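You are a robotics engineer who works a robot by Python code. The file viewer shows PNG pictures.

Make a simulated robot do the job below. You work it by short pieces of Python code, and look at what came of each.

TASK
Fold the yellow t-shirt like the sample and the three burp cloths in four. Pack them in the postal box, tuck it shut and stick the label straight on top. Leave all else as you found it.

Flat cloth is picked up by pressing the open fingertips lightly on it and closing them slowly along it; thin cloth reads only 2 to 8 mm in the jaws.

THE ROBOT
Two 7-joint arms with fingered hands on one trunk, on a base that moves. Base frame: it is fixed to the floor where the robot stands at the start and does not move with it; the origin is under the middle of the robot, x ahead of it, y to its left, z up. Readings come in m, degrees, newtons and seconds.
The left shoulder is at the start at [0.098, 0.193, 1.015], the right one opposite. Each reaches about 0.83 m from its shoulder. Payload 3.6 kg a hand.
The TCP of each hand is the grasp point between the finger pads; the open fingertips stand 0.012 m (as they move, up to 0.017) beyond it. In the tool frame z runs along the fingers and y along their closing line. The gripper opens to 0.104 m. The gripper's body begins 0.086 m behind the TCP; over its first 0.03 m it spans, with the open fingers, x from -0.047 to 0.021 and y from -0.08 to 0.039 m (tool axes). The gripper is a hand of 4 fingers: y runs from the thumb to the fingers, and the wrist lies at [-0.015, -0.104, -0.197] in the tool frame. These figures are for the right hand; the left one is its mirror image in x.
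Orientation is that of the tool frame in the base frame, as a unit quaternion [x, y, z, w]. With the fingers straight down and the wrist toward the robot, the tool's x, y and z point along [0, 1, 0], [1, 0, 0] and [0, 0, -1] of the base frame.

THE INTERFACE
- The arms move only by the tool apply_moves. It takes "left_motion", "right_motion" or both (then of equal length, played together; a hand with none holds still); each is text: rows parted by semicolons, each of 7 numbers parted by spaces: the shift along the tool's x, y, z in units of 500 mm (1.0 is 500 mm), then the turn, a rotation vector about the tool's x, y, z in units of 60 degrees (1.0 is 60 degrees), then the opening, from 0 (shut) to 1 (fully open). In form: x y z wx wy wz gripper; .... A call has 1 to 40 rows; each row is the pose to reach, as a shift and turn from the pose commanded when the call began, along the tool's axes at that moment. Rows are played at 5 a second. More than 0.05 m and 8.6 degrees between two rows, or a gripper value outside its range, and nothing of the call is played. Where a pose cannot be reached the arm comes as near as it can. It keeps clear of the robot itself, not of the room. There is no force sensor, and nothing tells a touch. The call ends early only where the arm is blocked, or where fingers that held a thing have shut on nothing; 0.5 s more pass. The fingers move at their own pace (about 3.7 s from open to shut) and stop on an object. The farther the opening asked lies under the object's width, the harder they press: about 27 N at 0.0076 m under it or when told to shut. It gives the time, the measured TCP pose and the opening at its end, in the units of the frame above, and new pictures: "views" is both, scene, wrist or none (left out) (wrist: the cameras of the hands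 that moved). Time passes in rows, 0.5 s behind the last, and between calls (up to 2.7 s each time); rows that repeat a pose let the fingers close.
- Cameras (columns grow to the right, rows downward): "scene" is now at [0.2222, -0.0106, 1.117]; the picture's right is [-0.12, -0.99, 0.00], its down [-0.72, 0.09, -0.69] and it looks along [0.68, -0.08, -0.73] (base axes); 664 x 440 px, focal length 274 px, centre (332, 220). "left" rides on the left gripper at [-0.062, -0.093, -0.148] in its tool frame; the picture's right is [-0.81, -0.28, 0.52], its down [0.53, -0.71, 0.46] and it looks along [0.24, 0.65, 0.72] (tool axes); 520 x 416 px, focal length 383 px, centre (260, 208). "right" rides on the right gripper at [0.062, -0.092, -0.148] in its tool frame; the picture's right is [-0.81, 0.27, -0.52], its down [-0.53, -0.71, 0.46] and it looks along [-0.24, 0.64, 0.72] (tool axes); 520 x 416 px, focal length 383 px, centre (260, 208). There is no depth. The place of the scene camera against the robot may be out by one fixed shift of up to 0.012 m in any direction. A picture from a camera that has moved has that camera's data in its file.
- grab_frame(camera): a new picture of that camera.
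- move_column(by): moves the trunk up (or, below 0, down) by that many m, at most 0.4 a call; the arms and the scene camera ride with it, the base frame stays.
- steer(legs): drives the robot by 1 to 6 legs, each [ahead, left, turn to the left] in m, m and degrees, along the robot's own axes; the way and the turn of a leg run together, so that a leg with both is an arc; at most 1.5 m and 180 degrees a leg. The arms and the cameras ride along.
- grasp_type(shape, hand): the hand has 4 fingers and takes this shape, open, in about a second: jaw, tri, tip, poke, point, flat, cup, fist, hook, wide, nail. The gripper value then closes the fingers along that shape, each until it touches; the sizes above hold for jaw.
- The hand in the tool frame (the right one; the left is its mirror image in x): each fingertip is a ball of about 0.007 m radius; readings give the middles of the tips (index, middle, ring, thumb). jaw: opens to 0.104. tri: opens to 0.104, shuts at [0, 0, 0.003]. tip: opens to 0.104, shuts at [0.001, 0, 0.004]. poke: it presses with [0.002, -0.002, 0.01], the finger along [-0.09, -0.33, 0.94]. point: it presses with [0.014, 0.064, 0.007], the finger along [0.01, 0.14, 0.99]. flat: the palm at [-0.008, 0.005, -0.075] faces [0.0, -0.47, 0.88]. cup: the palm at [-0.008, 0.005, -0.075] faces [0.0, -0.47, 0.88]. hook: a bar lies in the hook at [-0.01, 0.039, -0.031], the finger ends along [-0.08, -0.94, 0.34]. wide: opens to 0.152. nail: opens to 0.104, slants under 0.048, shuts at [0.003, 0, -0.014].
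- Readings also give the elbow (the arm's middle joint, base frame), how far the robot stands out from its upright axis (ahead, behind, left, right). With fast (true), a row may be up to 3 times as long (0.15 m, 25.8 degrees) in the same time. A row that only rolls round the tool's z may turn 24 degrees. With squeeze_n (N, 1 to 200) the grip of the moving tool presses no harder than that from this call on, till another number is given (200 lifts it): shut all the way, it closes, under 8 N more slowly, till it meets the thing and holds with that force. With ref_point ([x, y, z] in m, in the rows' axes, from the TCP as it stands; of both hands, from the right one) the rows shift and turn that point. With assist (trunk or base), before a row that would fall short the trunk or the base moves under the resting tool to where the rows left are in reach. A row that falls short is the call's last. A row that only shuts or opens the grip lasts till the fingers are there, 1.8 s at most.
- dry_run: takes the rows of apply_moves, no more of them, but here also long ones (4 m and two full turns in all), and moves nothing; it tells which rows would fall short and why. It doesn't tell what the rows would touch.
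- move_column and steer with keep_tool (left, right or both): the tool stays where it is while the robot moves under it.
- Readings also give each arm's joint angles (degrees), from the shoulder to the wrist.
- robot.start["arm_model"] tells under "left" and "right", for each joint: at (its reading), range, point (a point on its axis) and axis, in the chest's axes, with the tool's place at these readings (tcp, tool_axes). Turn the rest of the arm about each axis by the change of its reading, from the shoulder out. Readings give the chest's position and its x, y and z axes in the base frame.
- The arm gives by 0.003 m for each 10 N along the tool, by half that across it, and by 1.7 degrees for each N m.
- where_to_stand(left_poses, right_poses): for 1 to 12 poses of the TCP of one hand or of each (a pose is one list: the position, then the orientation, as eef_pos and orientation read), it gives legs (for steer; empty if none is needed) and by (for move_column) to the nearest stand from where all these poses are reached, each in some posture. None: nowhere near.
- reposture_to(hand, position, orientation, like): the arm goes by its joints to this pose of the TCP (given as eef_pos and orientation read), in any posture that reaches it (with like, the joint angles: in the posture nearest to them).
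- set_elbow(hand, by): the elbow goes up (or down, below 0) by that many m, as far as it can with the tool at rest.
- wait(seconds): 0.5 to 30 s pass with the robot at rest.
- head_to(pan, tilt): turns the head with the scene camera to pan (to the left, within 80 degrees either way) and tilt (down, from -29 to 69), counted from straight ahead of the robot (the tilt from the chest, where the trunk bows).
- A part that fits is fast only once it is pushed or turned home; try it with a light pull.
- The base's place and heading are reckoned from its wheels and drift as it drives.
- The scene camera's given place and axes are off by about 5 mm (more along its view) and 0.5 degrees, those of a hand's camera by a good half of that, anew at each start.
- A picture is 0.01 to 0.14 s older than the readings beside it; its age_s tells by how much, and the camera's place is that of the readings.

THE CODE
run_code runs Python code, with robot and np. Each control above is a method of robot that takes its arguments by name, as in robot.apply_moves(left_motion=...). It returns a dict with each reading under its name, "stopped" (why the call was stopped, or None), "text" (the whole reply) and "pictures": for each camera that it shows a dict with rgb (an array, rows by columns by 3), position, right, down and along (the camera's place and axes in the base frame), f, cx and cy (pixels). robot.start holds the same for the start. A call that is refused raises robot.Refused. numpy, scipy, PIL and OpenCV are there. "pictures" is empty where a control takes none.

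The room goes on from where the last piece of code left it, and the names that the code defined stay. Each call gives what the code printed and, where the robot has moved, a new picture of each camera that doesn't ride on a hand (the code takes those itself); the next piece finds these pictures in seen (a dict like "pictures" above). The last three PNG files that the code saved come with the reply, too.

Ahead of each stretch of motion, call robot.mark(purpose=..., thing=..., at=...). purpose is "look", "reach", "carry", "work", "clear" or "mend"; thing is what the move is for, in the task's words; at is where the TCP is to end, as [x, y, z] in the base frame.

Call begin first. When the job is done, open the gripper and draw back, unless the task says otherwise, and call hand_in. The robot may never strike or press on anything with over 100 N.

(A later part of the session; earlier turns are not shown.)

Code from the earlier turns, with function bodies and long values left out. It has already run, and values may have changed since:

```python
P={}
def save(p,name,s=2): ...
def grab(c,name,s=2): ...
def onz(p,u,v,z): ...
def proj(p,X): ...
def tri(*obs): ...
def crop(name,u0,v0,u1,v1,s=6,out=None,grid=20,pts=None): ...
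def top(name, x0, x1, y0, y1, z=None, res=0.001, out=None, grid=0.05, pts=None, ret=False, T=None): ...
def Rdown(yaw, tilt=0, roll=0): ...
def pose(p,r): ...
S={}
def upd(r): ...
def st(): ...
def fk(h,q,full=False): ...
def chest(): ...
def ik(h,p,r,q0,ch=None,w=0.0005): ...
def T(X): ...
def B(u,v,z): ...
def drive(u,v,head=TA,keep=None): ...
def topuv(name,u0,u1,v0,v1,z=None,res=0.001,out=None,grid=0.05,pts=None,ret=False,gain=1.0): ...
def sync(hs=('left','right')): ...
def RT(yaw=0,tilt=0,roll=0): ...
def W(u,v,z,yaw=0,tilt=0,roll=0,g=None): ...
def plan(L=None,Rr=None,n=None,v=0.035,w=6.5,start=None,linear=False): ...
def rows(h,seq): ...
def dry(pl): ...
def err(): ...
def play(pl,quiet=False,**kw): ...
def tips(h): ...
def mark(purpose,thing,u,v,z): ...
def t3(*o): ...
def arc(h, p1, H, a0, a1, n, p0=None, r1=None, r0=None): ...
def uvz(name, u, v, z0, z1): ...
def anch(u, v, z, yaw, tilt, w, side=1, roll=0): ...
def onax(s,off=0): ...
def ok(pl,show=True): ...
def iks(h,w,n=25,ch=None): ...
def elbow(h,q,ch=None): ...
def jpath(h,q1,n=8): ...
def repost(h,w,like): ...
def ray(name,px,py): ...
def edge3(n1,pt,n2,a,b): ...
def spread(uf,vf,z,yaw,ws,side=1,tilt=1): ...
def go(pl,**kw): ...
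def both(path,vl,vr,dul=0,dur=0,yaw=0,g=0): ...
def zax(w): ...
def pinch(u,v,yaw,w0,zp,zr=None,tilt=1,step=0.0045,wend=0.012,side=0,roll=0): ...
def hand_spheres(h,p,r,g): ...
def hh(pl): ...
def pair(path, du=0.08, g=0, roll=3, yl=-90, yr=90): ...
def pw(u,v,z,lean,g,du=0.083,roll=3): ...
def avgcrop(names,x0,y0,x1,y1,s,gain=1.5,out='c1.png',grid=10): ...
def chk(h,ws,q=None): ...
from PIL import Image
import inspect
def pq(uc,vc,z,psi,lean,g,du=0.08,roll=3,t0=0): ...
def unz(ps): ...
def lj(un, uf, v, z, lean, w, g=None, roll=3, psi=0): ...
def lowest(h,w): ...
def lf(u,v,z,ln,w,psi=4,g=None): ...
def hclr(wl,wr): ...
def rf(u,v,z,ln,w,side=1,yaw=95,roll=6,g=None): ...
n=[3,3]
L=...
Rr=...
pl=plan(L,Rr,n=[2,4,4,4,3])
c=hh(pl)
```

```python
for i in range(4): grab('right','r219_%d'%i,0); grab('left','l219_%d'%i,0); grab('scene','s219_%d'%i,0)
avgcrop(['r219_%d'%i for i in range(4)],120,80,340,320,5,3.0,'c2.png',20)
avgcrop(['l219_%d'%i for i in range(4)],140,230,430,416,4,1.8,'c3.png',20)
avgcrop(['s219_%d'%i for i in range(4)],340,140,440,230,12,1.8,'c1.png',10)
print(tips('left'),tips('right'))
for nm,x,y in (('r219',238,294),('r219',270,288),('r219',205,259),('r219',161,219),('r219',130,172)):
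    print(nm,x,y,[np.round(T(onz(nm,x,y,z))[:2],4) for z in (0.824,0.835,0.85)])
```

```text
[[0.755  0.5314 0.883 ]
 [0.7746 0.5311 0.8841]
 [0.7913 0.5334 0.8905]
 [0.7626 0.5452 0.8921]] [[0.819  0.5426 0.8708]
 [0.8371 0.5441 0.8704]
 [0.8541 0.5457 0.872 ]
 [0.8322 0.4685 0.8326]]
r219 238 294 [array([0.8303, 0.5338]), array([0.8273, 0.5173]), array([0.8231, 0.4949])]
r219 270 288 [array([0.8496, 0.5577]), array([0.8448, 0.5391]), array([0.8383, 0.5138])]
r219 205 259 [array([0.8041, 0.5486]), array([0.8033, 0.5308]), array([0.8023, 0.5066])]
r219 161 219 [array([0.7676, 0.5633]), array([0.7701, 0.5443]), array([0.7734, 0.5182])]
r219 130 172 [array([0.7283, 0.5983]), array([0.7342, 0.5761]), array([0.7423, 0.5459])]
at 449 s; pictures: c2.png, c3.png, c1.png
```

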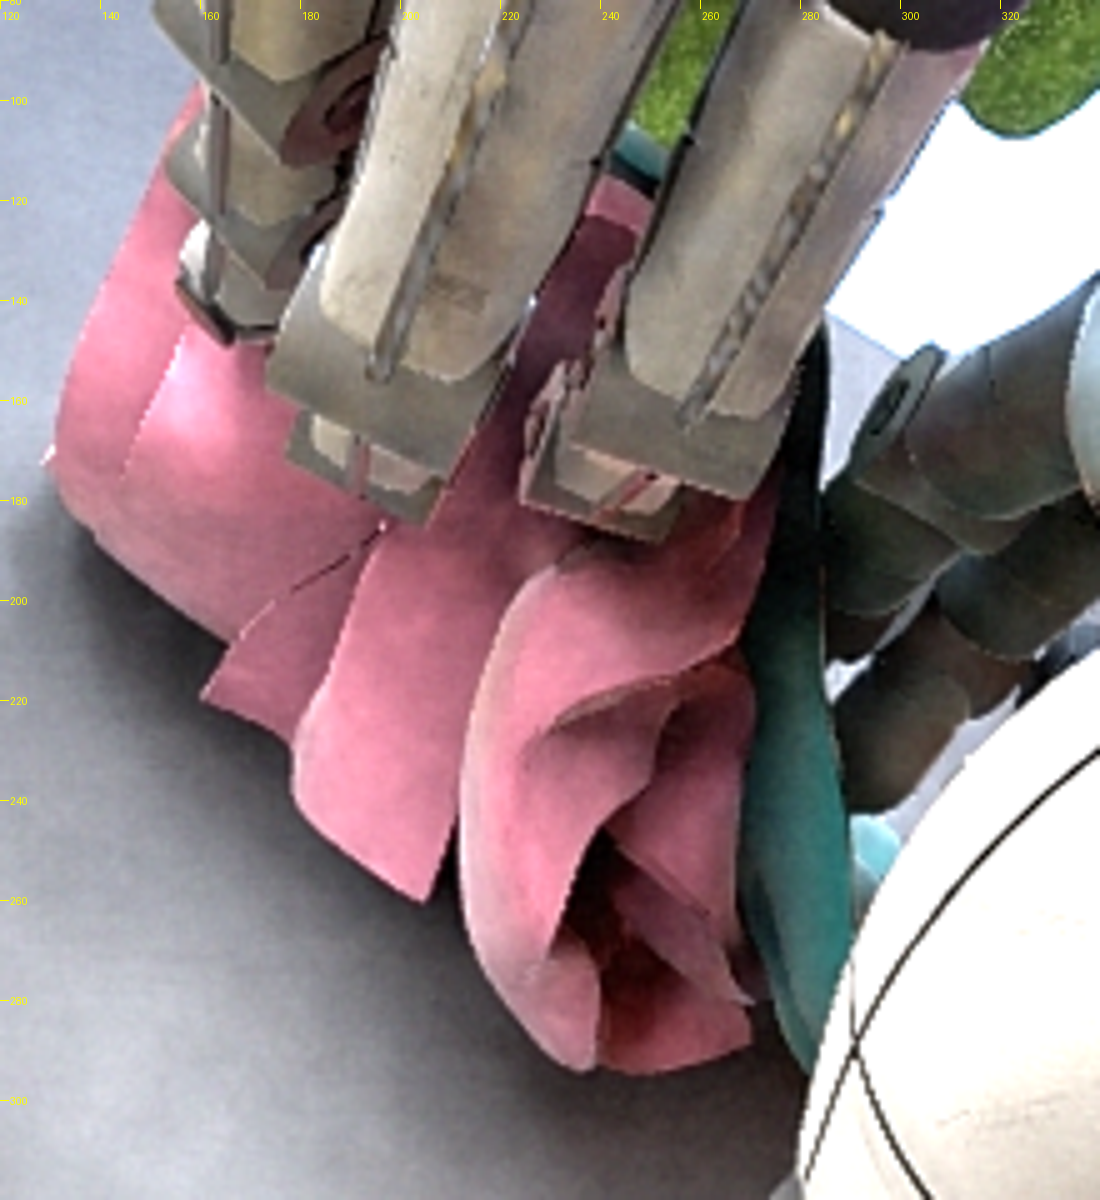

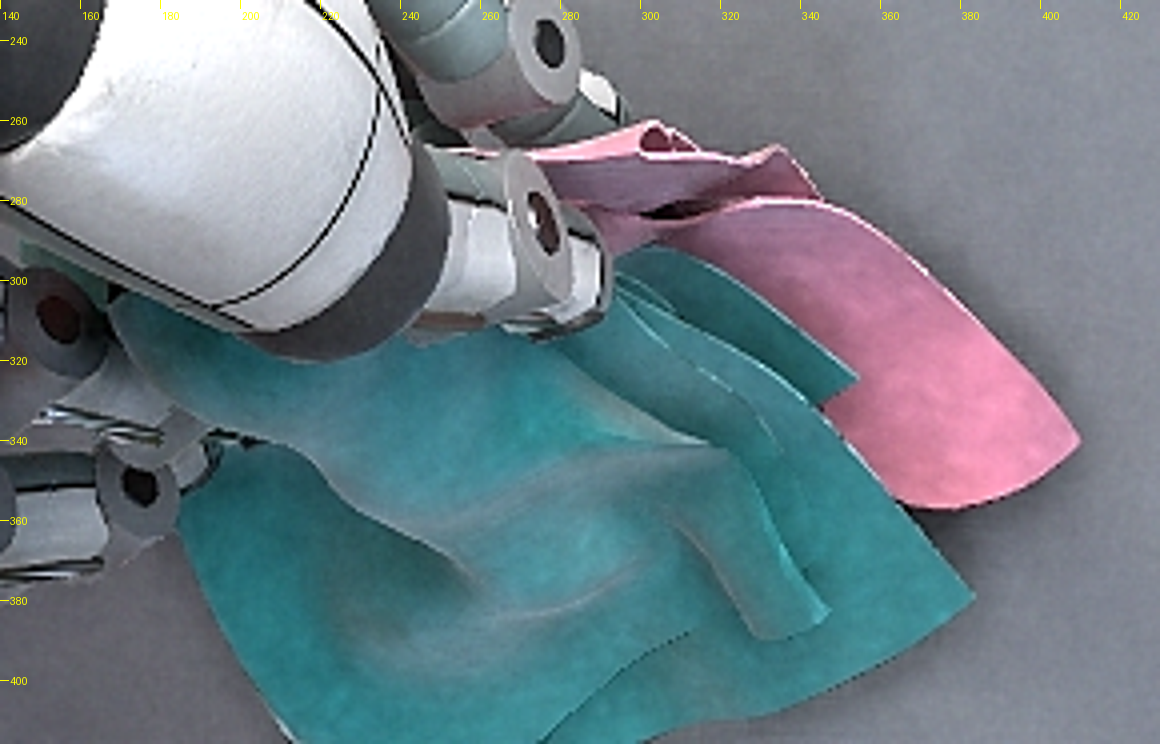

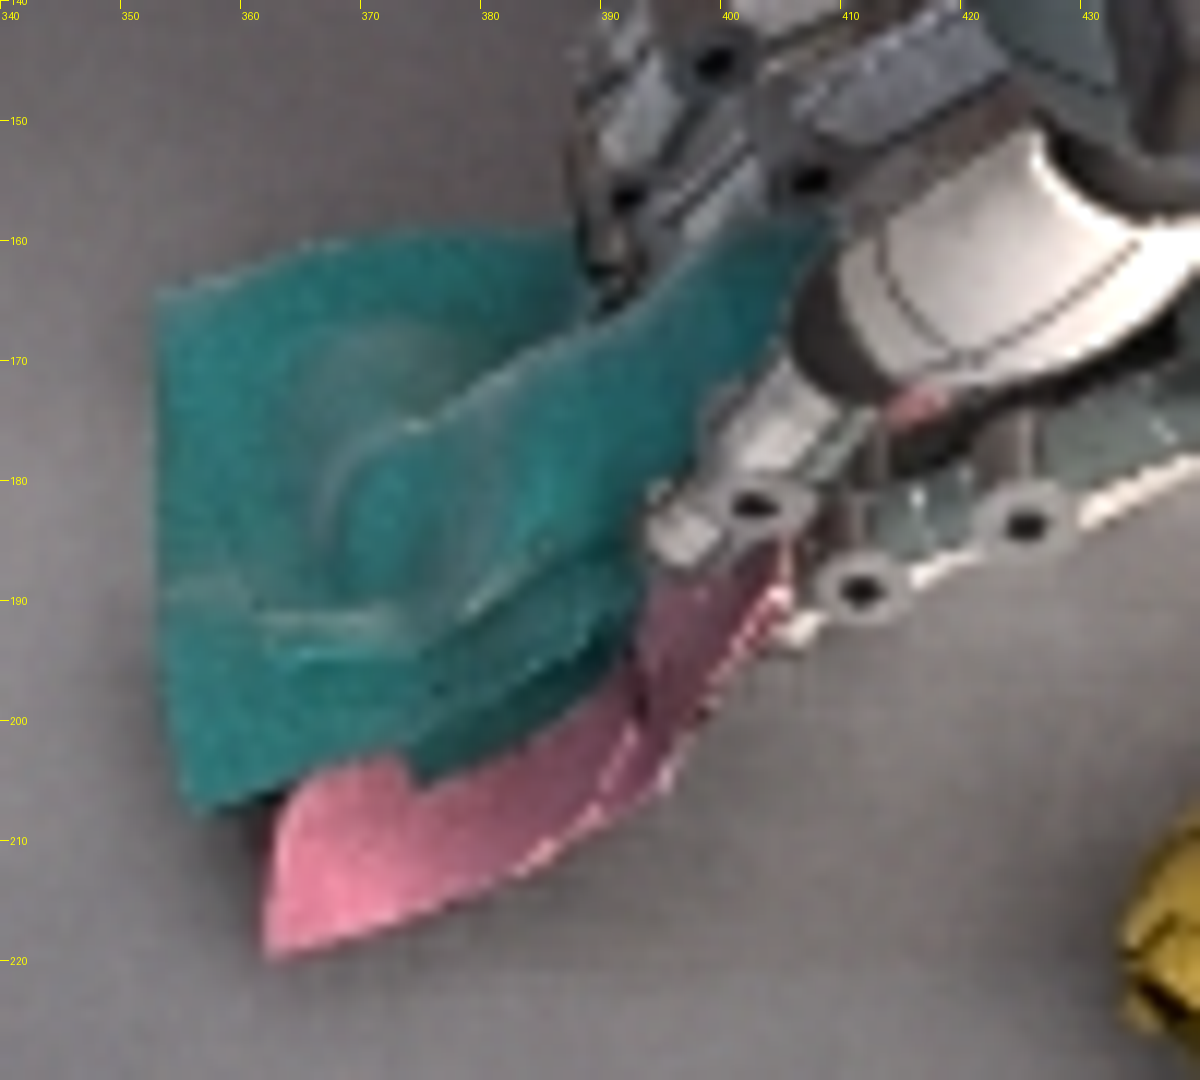

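```python
L=[W(0.7632,0.528,0.882,-87,-30,3,g=0),W(0.7632,0.512,0.856,-88,-34,3,g=0)]
Rr=[rf(0.838,0.462,0.86,28,0.075,side=-1),rf(0.84,0.450,0.852,30,0.08,side=-1)]
pl=plan(L,Rr,n=[2,3]); c=hh(pl); print(np.round(c,3))
if min(c)>0.008:
    mark('mend','pink and teal burp cloths',0.763,0.512,0.856)
    go(pl)
grab('scene','s220',0); grab('left','l220',2); grab('right','r220',0)
for i in range(4): grab('right','r220_%d'%i,0); grab('scene','s220_%d'%i,0)
avgcrop(['r220_%d'%i for i in range(4)],110,130,350,370,4,3.0,'c2.png',20)
avgcrop(['s220_%d'%i for i in range(4)],340,140,460,230,10,1.8,'c1.png',10)
```

```text
[0.017 0.019 0.02  0.021 0.021]
["left joints allow a turn about the tool's z of: [20.0, -80.0]", "right joints allow a turn about the tool's z of: [70.0, -20.0]"]
rows 5 clock 450.0
left at [0.7636 0.5122 0.8557] off mm [ 0.4  0.2 -0.3] deg 0.23 w 0.0 jaw q [95.0, -12.8, -90.6, 60.9, 70.4, -80.9, -15.1]
right at [0.8367 0.4896 0.8749] off mm [-0.2  0.3 -0.4] deg 0.22 w 0.0807 jaw q [78.0, 37.0, -59.0, 47.9, 131.3, -88.2, -98.2]
at 450 s; pictures: scene, l220.png, c2.png, c1.png
```

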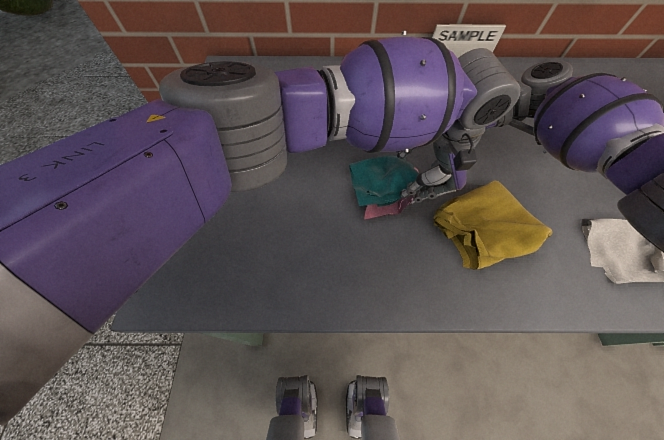

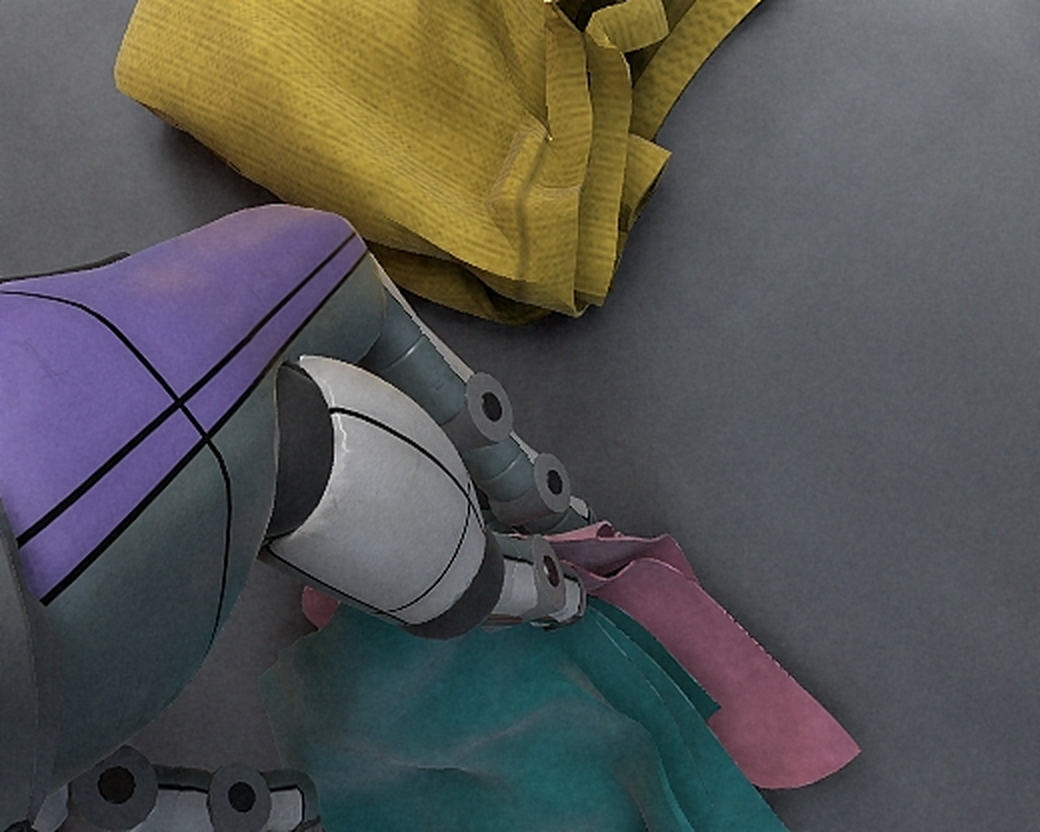

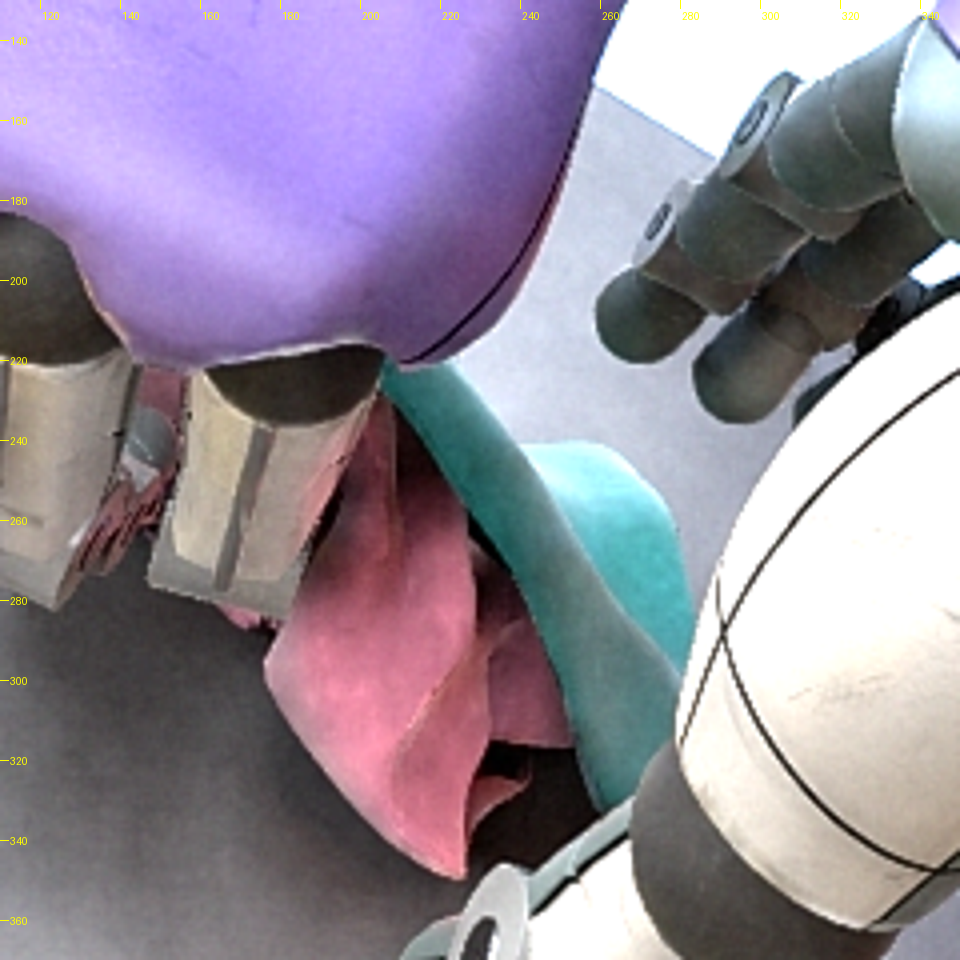

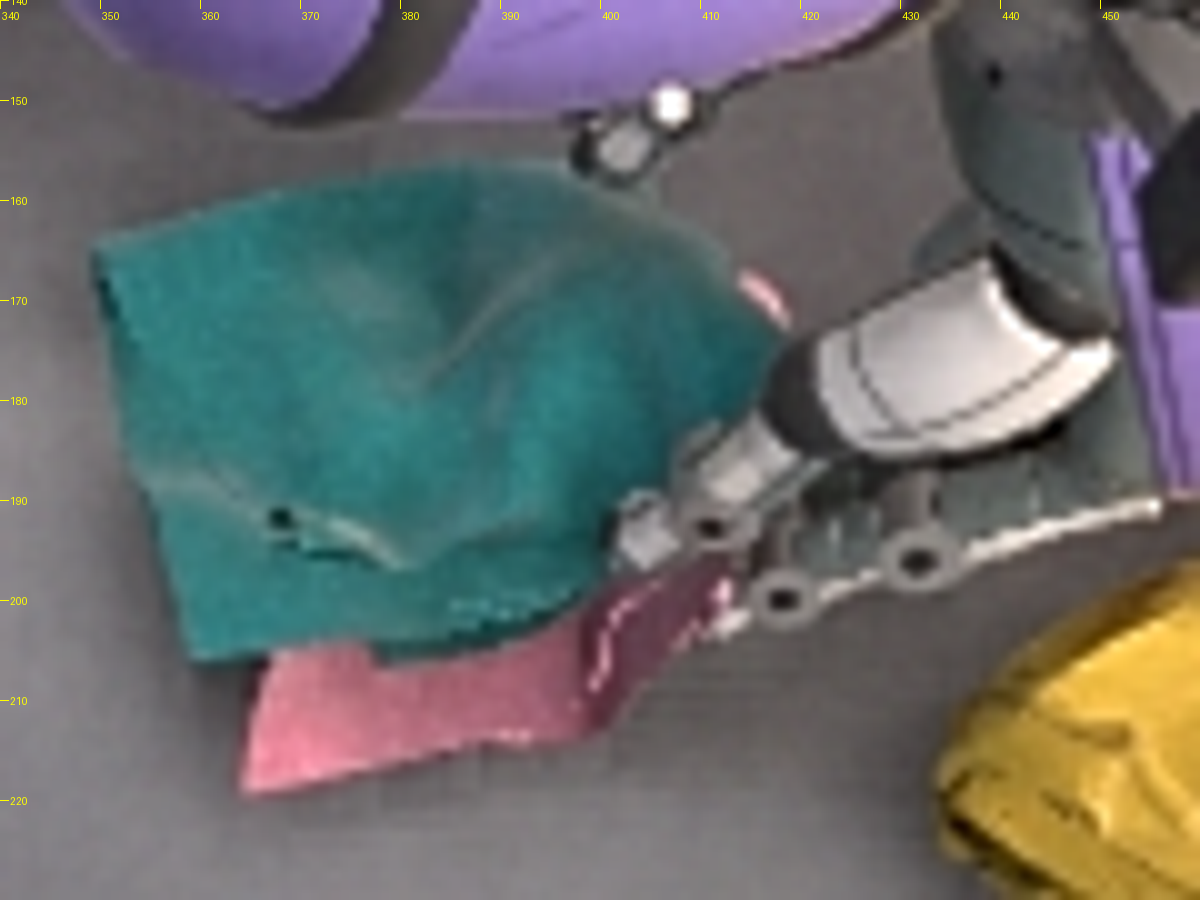

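```python
print('pink corner',t3(('r220',226,349),('s220',415,168)), t3(('r220',226,349),('l220',152,299)))
print('pink 2',t3(('r220',176,296),('s220',418,172)))
print('teal corner',t3(('l220',130,345),('s220',405,160)))
for nm,x,y in (('r220',226,349),('r220',176,296),('r220',208,321),('r220',252,316),('r220',260,332),('r220',240,277),('r220',206,228),('r220',242,324)):
    print(nm,x,y,[np.round(T(onz(nm,x,y,z))[:2],4) for z in (0.824,0.835,0.85,0.865)])
topuv('s220',0.70,0.92,0.44,0.68,z=0.84,res=0.0003,out='c1.png',gain=1.8)
```

```text
pink corner (array([0.8437, 0.4856, 0.8383]), [0.0025, 0.0025]) (array([0.8415, 0.4893, 0.832 ]), [0.0017, 0.0017])
pink 2 (array([0.8134, 0.4861, 0.8549]), [0.0084, 0.0084])
teal corner (array([0.8645, 0.5054, 0.8401]), [0.0018, 0.0018])
r220 226 349 [array([0.8456, 0.5009]), array([0.8422, 0.4873]), array([0.8376, 0.4687]), array([0.8331, 0.4502])]
r220 176 296 [array([0.8075, 0.5201]), array([0.8072, 0.505 ]), array([0.8067, 0.4843]), array([0.8063, 0.4637])]
r220 208 321 [array([0.8307, 0.5144]), array([0.8285, 0.4997]), array([0.8256, 0.4797]), array([0.8226, 0.4597])]
r220 252 316 [array([0.8568, 0.5411]), array([0.8526, 0.5243]), array([0.8468, 0.5014]), array([0.841 , 0.4785])]
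r220 260 332 [array([0.8641, 0.5302]), array([0.8593, 0.5142]), array([0.8527, 0.4925]), array([0.8462, 0.4708])]
r220 240 277 [array([0.8416, 0.5775]), array([0.8386, 0.5578]), array([0.8345, 0.531 ]), array([0.8303, 0.5041])]
r220 206 228 [array([0.8016, 0.62  ]), array([0.8017, 0.597 ]), array([0.8019, 0.5655]), array([0.8021, 0.5341])]
r220 242 324 [array([0.8514, 0.5281]), array([0.8475, 0.5124]), array([0.8424, 0.4909]), array([0.8372, 0.4694])]
at 450 s; pictures: c1.png
```

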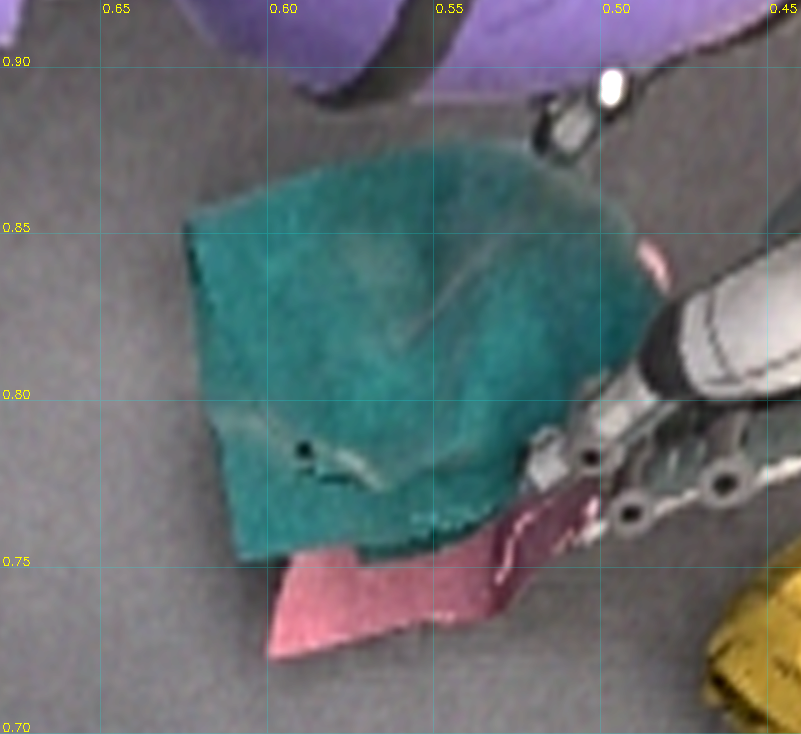

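```python
L=[W(0.7632,0.513,0.866,-88,-32,3,g=0)]*4+[W(0.7632,0.515,0.866,-88,-30,3,g=0)]*2
Rr=[rf(0.832,0.460,0.8325,30,0.07,side=-1),rf(0.831,0.503,0.8325,30,0.062,side=-1),rf(0.831,0.507,0.842,30,0.036,side=-1),rf(0.831,0.508,0.855,30,0.012,side=-1),rf(0.832,0.508,0.858,30,0.01,side=-1,g=0),rf(0.832,0.508,0.858,30,0.01,side=-1,g=0)]
n=[3,4,5,5,2,2]
e=pq(0.799,0.545,0.905,1,15,0,du=0.072,roll=4)
L.append(e[0]); Rr.append(e[1]); n.append(4)
pl=plan(L,Rr,n=n); c=hh(pl); print(np.round(c,3))
print([np.round(T(x[0]),3) for x in Rr])
if min(c)>0.008:
    mark('reach','pink and teal burp cloths',0.831,0.52,0.862)
    go(pl)
grab('scene','s221',0); grab('left','l221',2); grab('right','r221',0)
for i in range(4): grab('right','r221_%d'%i,0); grab('scene','s221_%d'%i,0)
avgcrop(['r221_%d'%i for i in range(4)],0,170,350,416,3,2.6,'c2.png',20)
avgcrop(['s221_%d'%i for i in range(4)],340,130,460,230,10,1.8,'c1.png',10)
```

```text
[0.019 0.017 0.016 0.016 0.018 0.018 0.018 0.018 0.018 0.018 0.018 0.018
 0.018 0.018 0.018 0.017 0.017 0.017 0.018 0.018 0.018 0.017 0.017 0.017
 0.018]
[array([0.829, 0.495, 0.853]), array([0.829, 0.535, 0.851]), array([0.83 , 0.527, 0.854]), array([0.83 , 0.518, 0.861]), array([0.832, 0.517, 0.864]), array([0.832, 0.517, 0.864]), array([0.835, 0.546, 0.905])]
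["left joints allow a turn about the tool's z of: [70.0, -130.0]", "right joints allow a turn about the tool's z of: [70.0, -110.0]"]
rows 25 clock 456.2
left at [0.7627 0.5436 0.9049] off mm [-0.4 -0.8 -0.1] deg 0.13 w 0.0 jaw q [94.8, 8.5, -83.0, 89.5, 71.7, -71.5, -11.8]
right at [0.8344 0.5454 0.905 ] off mm [-0.6 -0.2  0. ] deg 0.05 w 0.0 jaw q [84.1, 43.4, -68.3, 76.9, 120.0, -67.3, -72.8]
at 459 s; pictures: scene, l221.png, c2.png, c1.png
```

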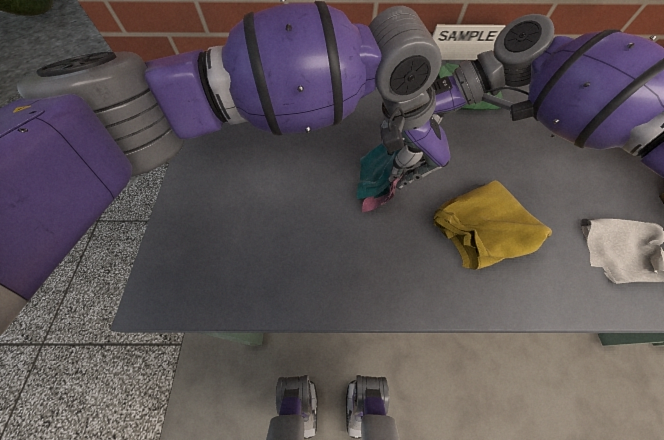

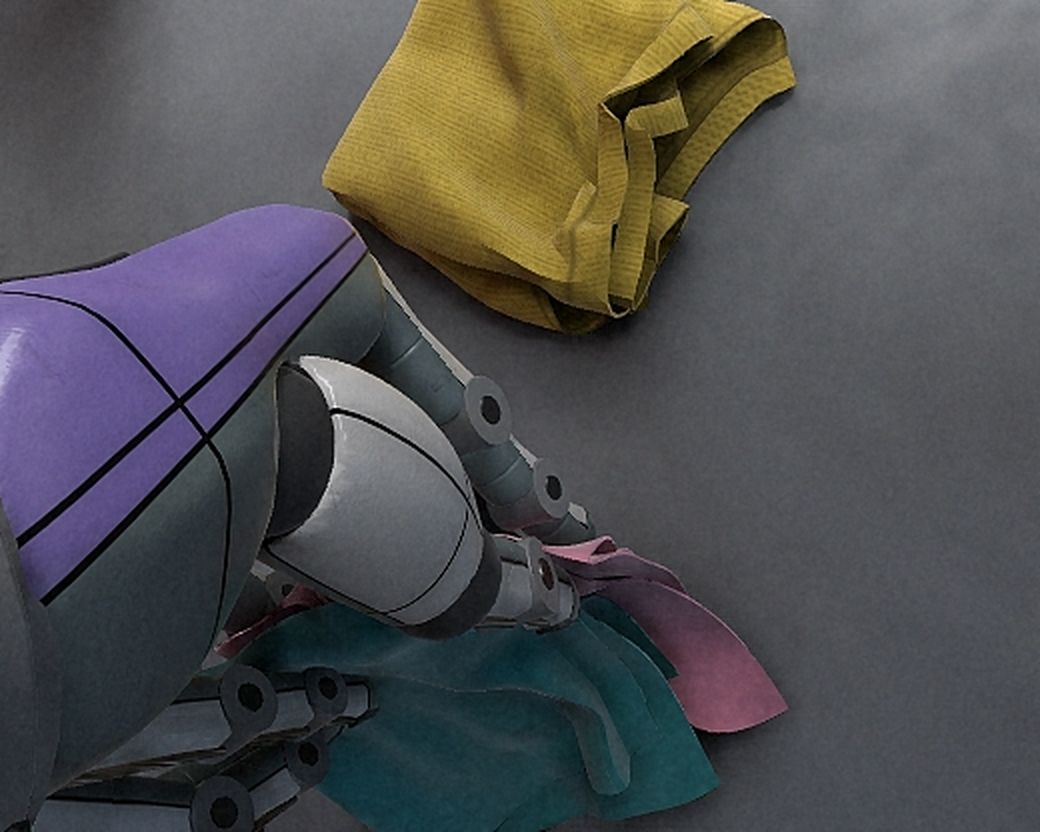

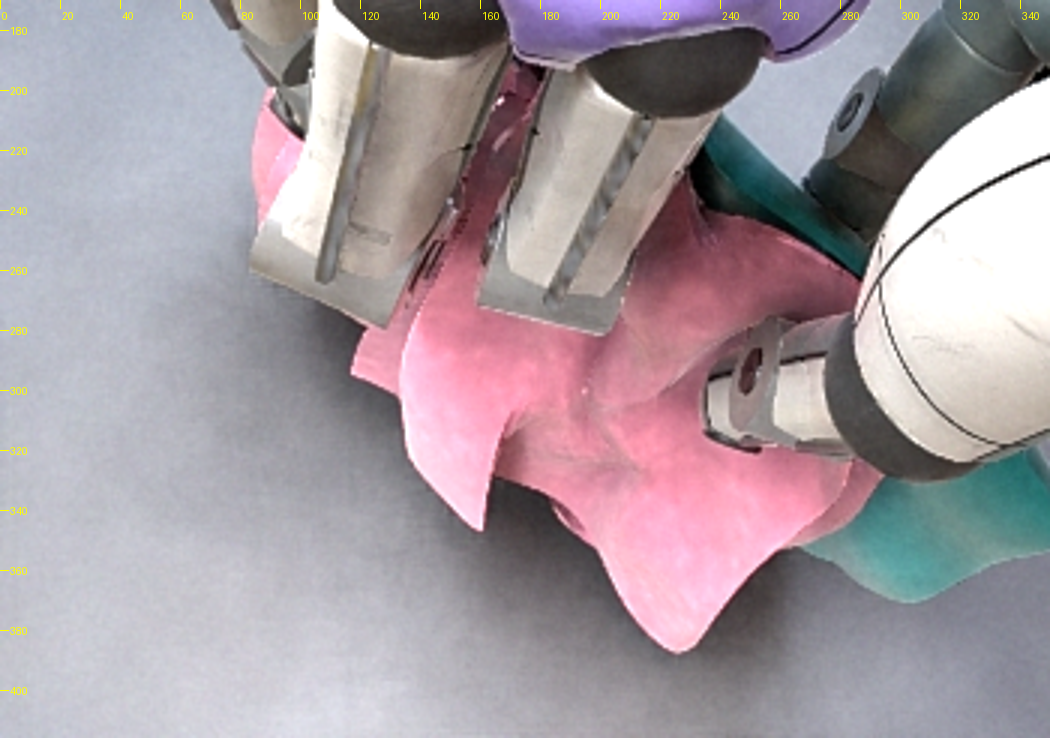

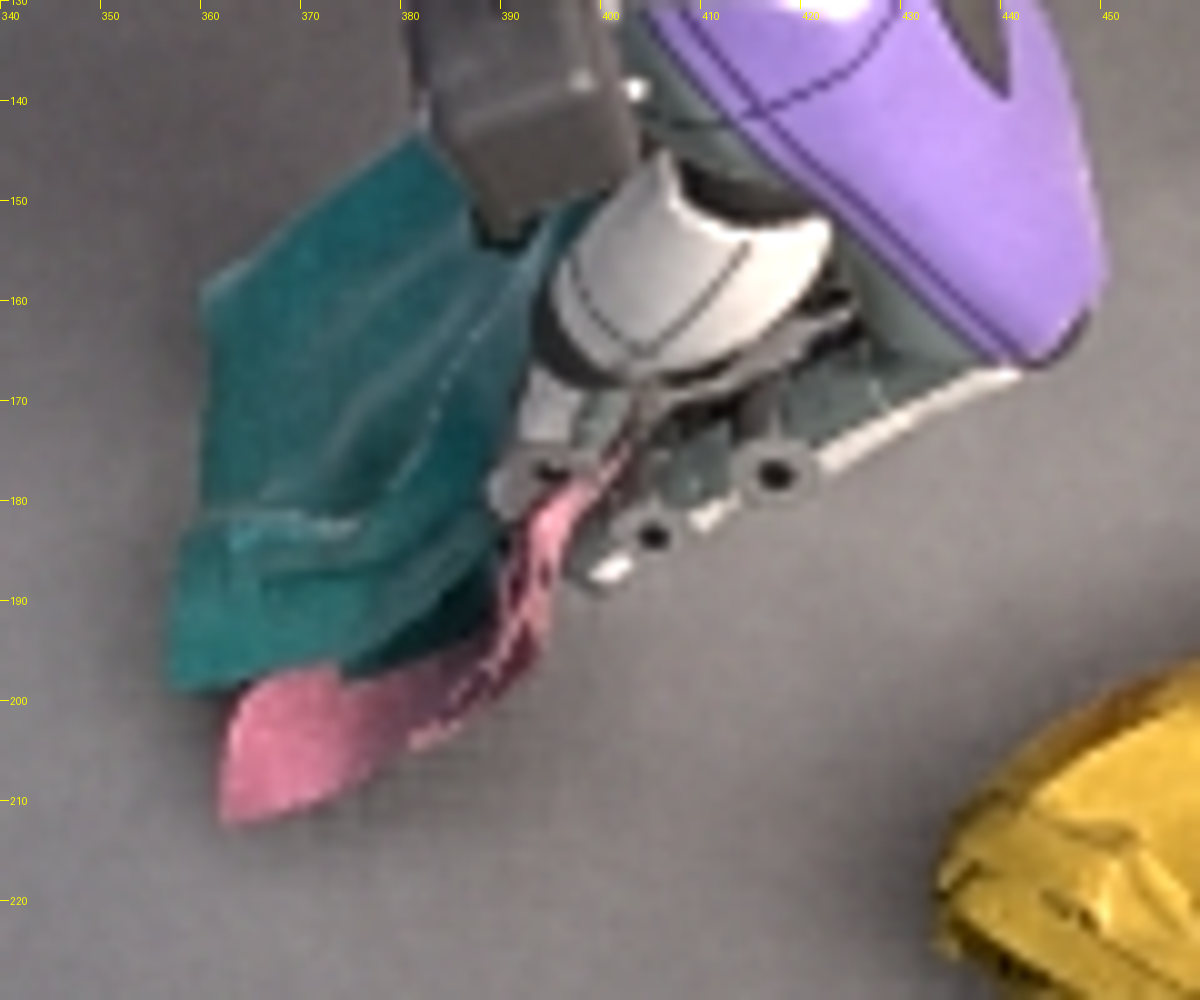

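```python
ps=[pq(0.797,0.58,0.96,0,5,0,du=0.075,roll=3),pq(0.775,0.63,1.03,0,0,0,du=0.077,roll=3),pq(0.755,0.66,1.085,0,0,0,du=0.077,roll=3)]
a,b=unz(ps)
chk('left',a); chk('right',b)
pl=plan(a,b,n=[3,3,3]); c=hh(pl); print(np.round(c,3))
if min(c)>0.008:
    mark('carry','pink and teal burp cloths',0.755,0.66,1.085)
    go(pl)
grab('scene','s222',2); grab('left','l222',2); grab('right','r222',2)
```

```text
left [0.76 0.58 0.96] [ 95.  21. -75. 102.  78. -69. -15.] 0.0
left [0.736 0.63  1.03 ] [ 97.  32. -67. 114.  87. -71. -13.] 0.0
left [0.717 0.66  1.085] [102.  37. -62. 119.  95. -76. -11.] 0.0
right [0.834 0.58  0.96 ] [ 95.  41. -73.  86. 109. -68. -52.] 0.0
right [0.814 0.63  1.03 ] [105.  36. -74.  93. 106. -72. -35.] 0.0
right [0.794 0.66  1.085] [110.  33. -73.  96. 108. -74. -27.] 0.0
[0.017 0.017 0.018 0.019 0.019 0.02  0.02  0.02  0.02 ]
["left joints allow a turn about the tool's z of: [80.0, -160.0]", "right joints allow a turn about the tool's z of: [80.0, -130.0]"]
rows 9 clock 461.0
left at [0.7161 0.6595 1.0852] off mm [-0.4 -0.5  0.2] deg 0.22 w 0.0 jaw q [102.4, 37.0, -62.2, 119.4, 95.2, -75.6, -10.5]
right at [0.7919 0.6604 1.0848] off mm [-1.6  0.4 -0.2] deg 0.19 w 0.0 jaw q [110.6, 32.9, -72.7, 96.1, 107.5, -73.6, -26.2]
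at 462 s; pictures: scene, s222.png, l222.png, r222.png
```

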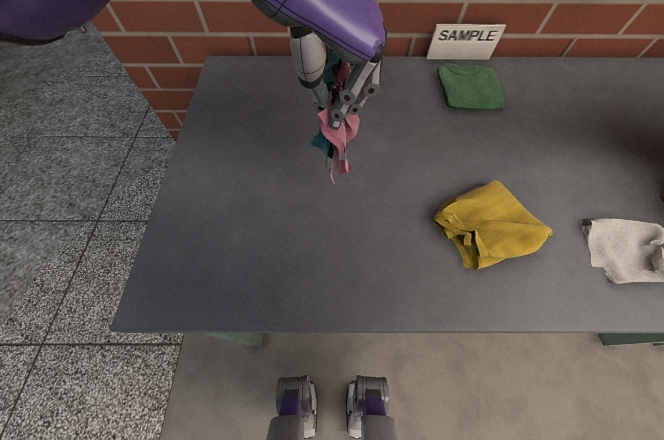

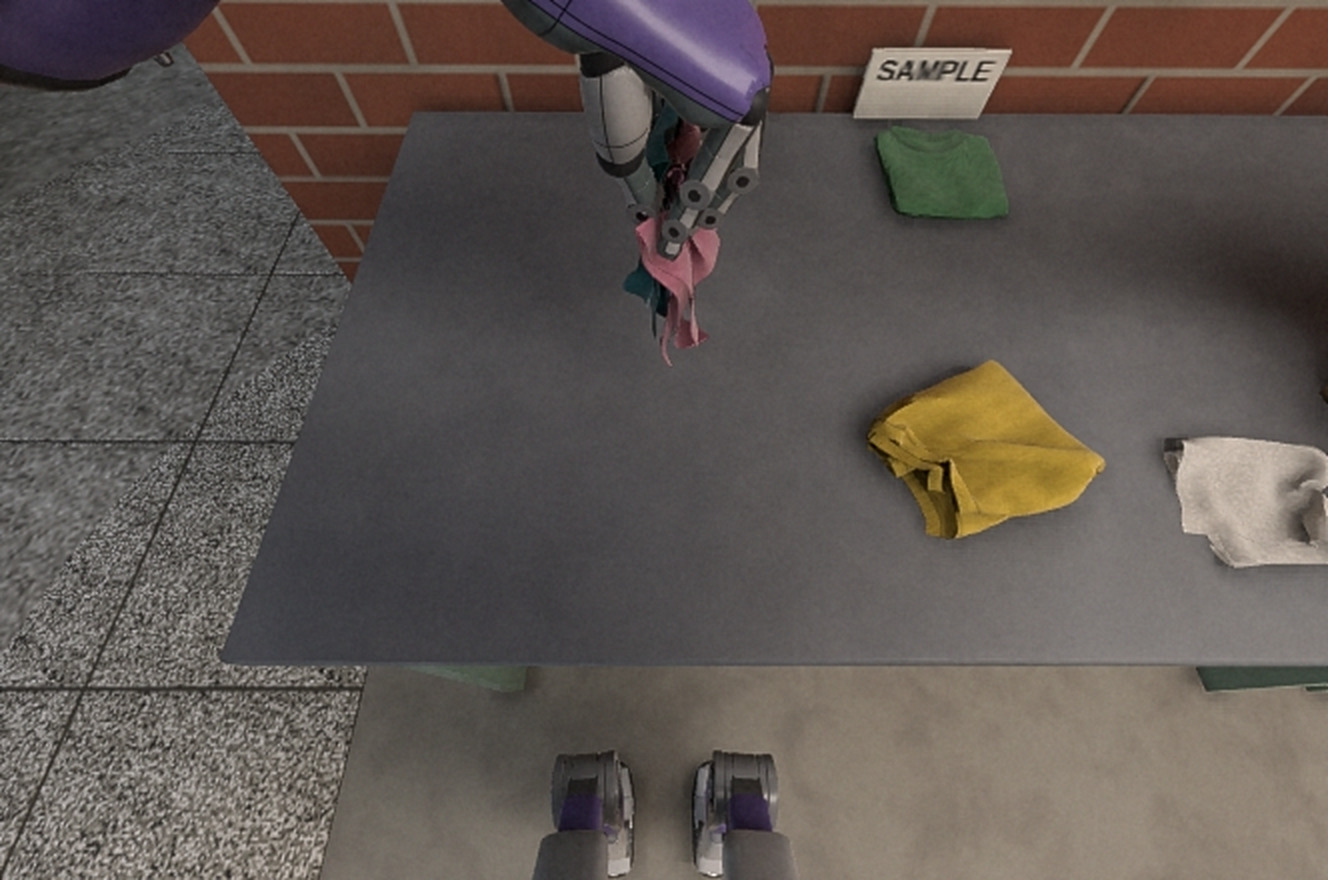

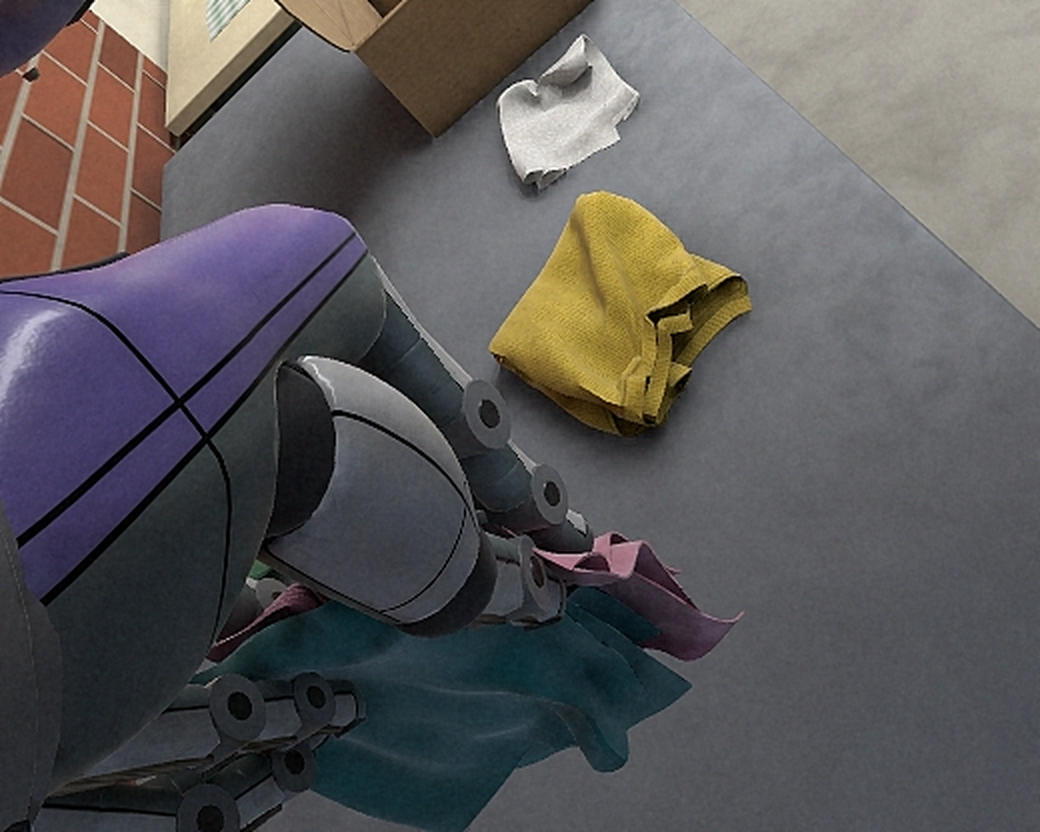

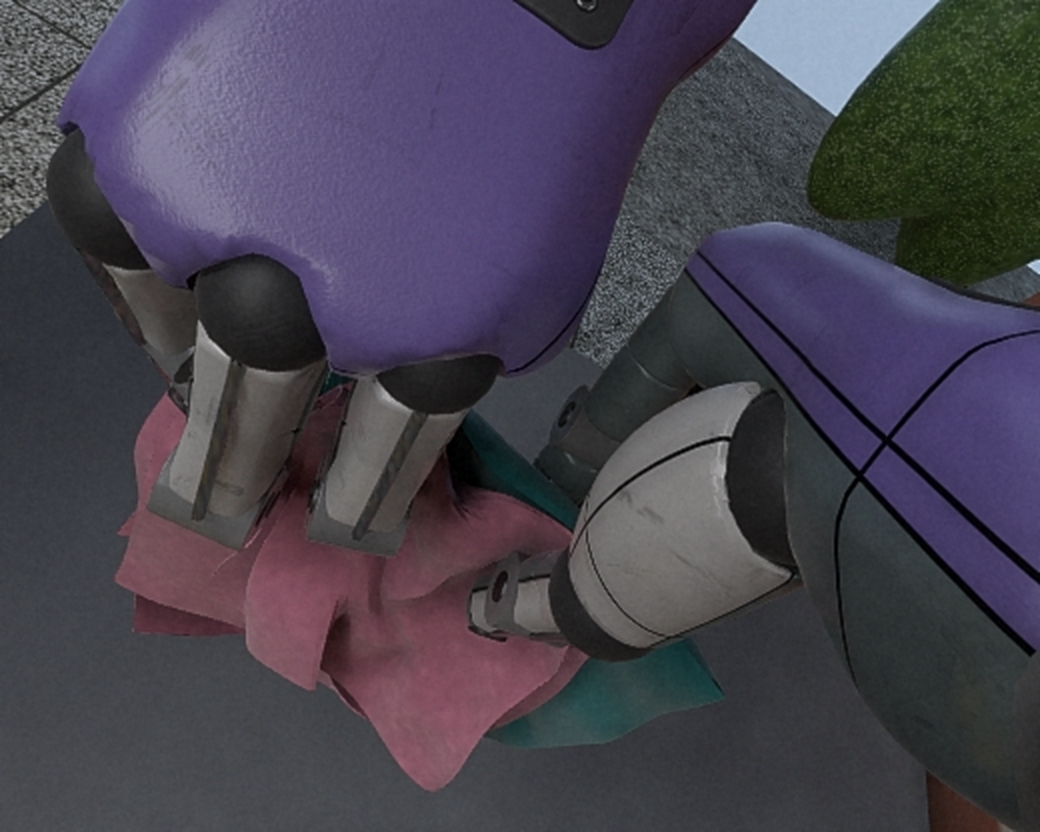

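```python
for i in range(4): grab('right','r222_%d'%i,0); grab('scene','s222_%d'%i,0)
avgcrop(['r222_%d'%i for i in range(4)],40,170,370,410,4,2.2,'c2.png',20)
avgcrop(['s222_%d'%i for i in range(4)],290,90,390,195,9,1.5,'c1.png',10)
for z in (0.0,0.15,0.3): print(z,[np.round(T(onz('s222',x,y,z))[:2],3) for x,y in ((601,334),(603,345),(664,345),(262,334),(260,345),(366,377),(296,377))])
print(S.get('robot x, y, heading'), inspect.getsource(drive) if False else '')
```

```text
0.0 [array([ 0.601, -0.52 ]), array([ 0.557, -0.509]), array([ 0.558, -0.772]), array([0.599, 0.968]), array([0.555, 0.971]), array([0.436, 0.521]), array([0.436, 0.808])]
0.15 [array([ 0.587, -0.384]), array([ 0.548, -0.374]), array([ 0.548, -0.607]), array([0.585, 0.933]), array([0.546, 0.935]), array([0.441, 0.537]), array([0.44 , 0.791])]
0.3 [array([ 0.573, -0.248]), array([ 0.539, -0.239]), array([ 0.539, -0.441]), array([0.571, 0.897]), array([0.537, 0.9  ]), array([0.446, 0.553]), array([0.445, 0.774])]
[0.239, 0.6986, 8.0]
at 462 s; pictures: c2.png, c1.png
```

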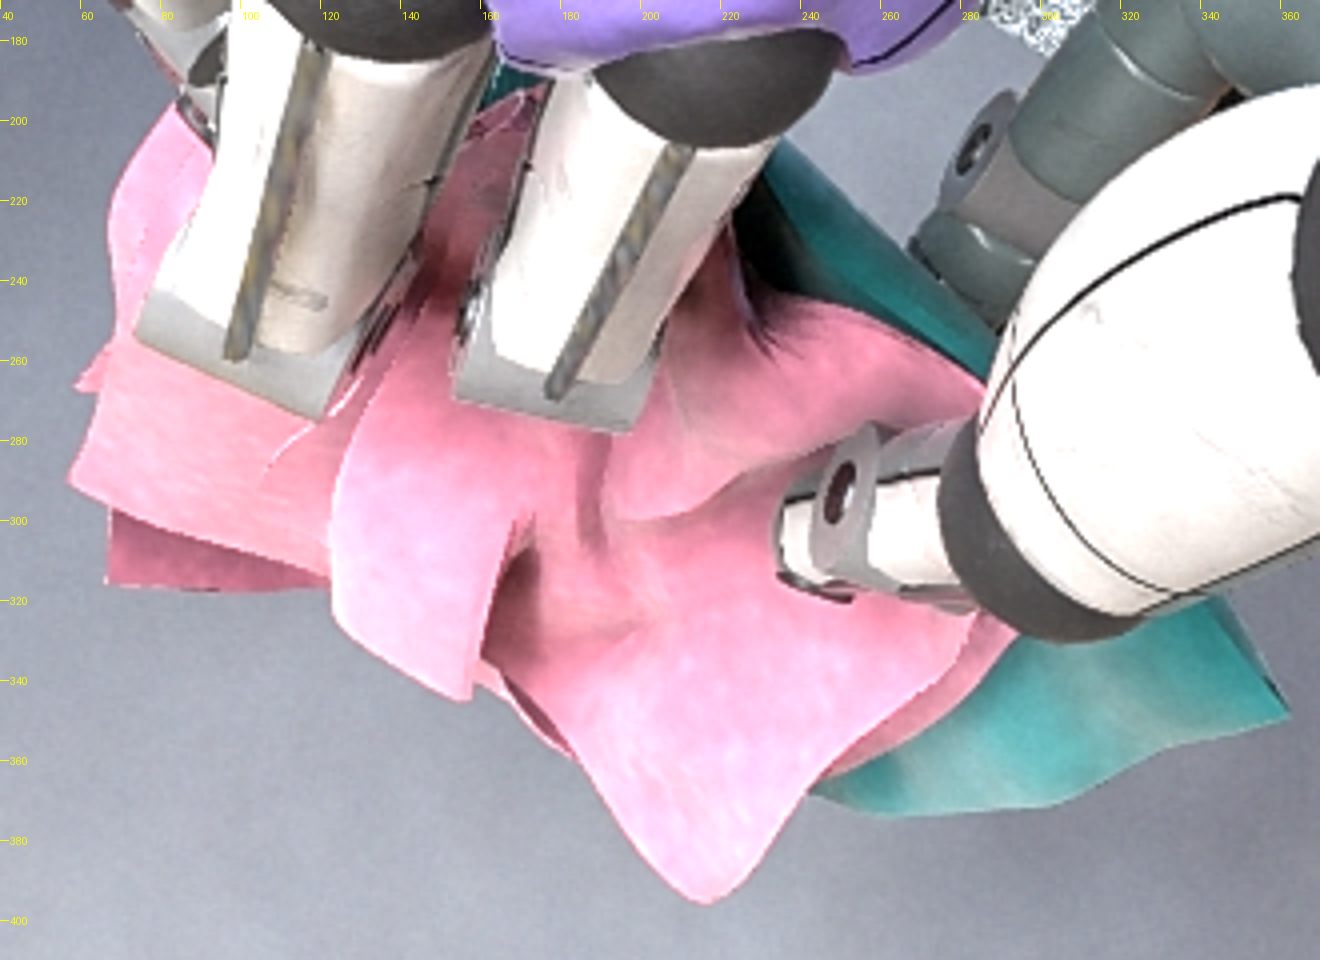

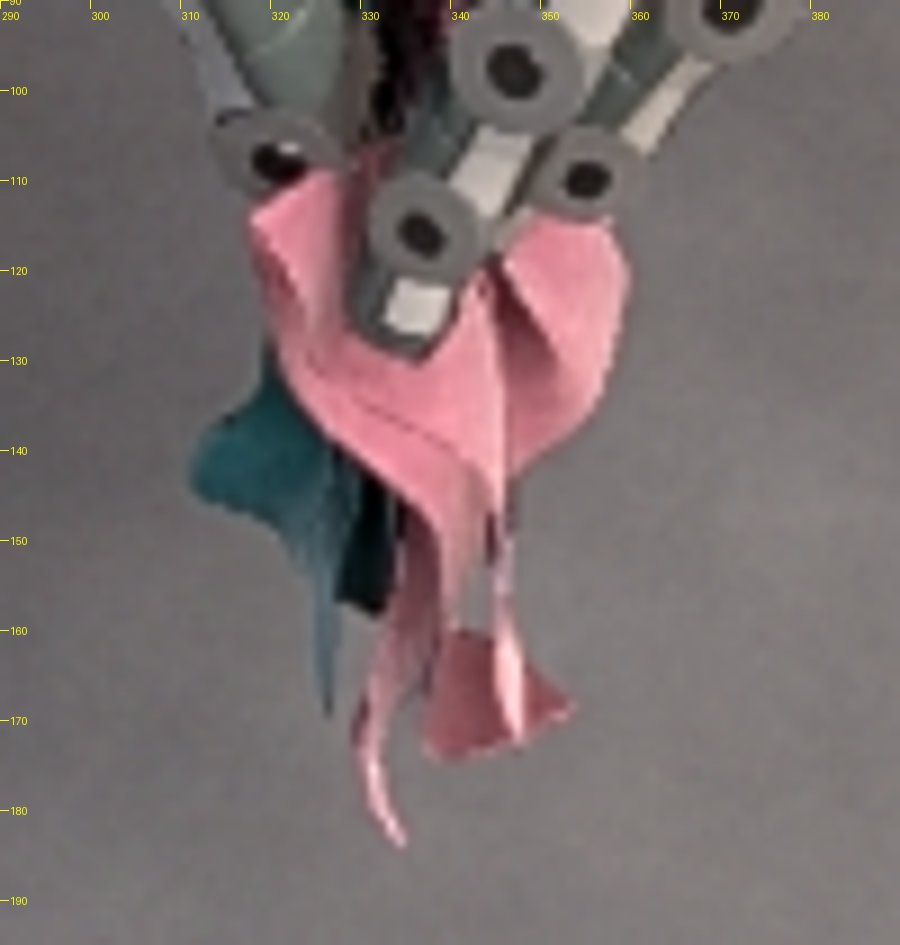

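```python
print(list(P.keys())[:40]); st()
def show(name,out,s=2):
    im=Image.fromarray(P[name]['rgb']); im=im.resize((im.width*s,im.height*s),Image.LANCZOS); im.save(out)
P['start']=robot.start['pictures']['scene']
show('start','c1.png')
```

```text
['scene0', 'left0', 'right0', 's1', 's2', 'left2', 'right2', 's3', 's4', 'left4', 'right4', 's5', 's6', 'l7', 'r7', 's7', 'l8', 'r8', 'l9', 'r9', 'l10', 'r10', 'l11', 'r11', 's11', 'l12', 'r12', 's12', 'l13', 'r13', 's13', 'l14', 'r14', 's14', 'l15', 'r15', 's15', 'l16', 'r16', 's16']
clock 461.0
stopped None
left_eef_pos [0.6265, 0.7451, 1.0852]
left_orientation [0.998, 0.064, 0.028, -0.002]
left_width 0.0
left_joint angles [102.4, 37.0, -62.2, 119.4, 95.2, -75.6, -10.5]
left_elbow [0.512, 1.095, 1.172]
right_eef_pos [0.7016, 0.7557, 1.0848]
right_orientation [-0.062, 0.998, -0.002, -0.026]
right_width 0.0
right_joint angles [110.6, 32.9, -72.7, 96.1, 107.5, -73.6, -26.2]
right_elbow [0.618, 0.404, 1.204]
robot x, y, heading [0.239, 0.6986, 8.0]
chest position [0.2806, 0.7018, 1.2204]
trunk travel left (down, up) [-0.443, 0.093]
stands out [0.54, 0.26, 0.43, 0.41]
at 462 s; pictures: c1.png
```

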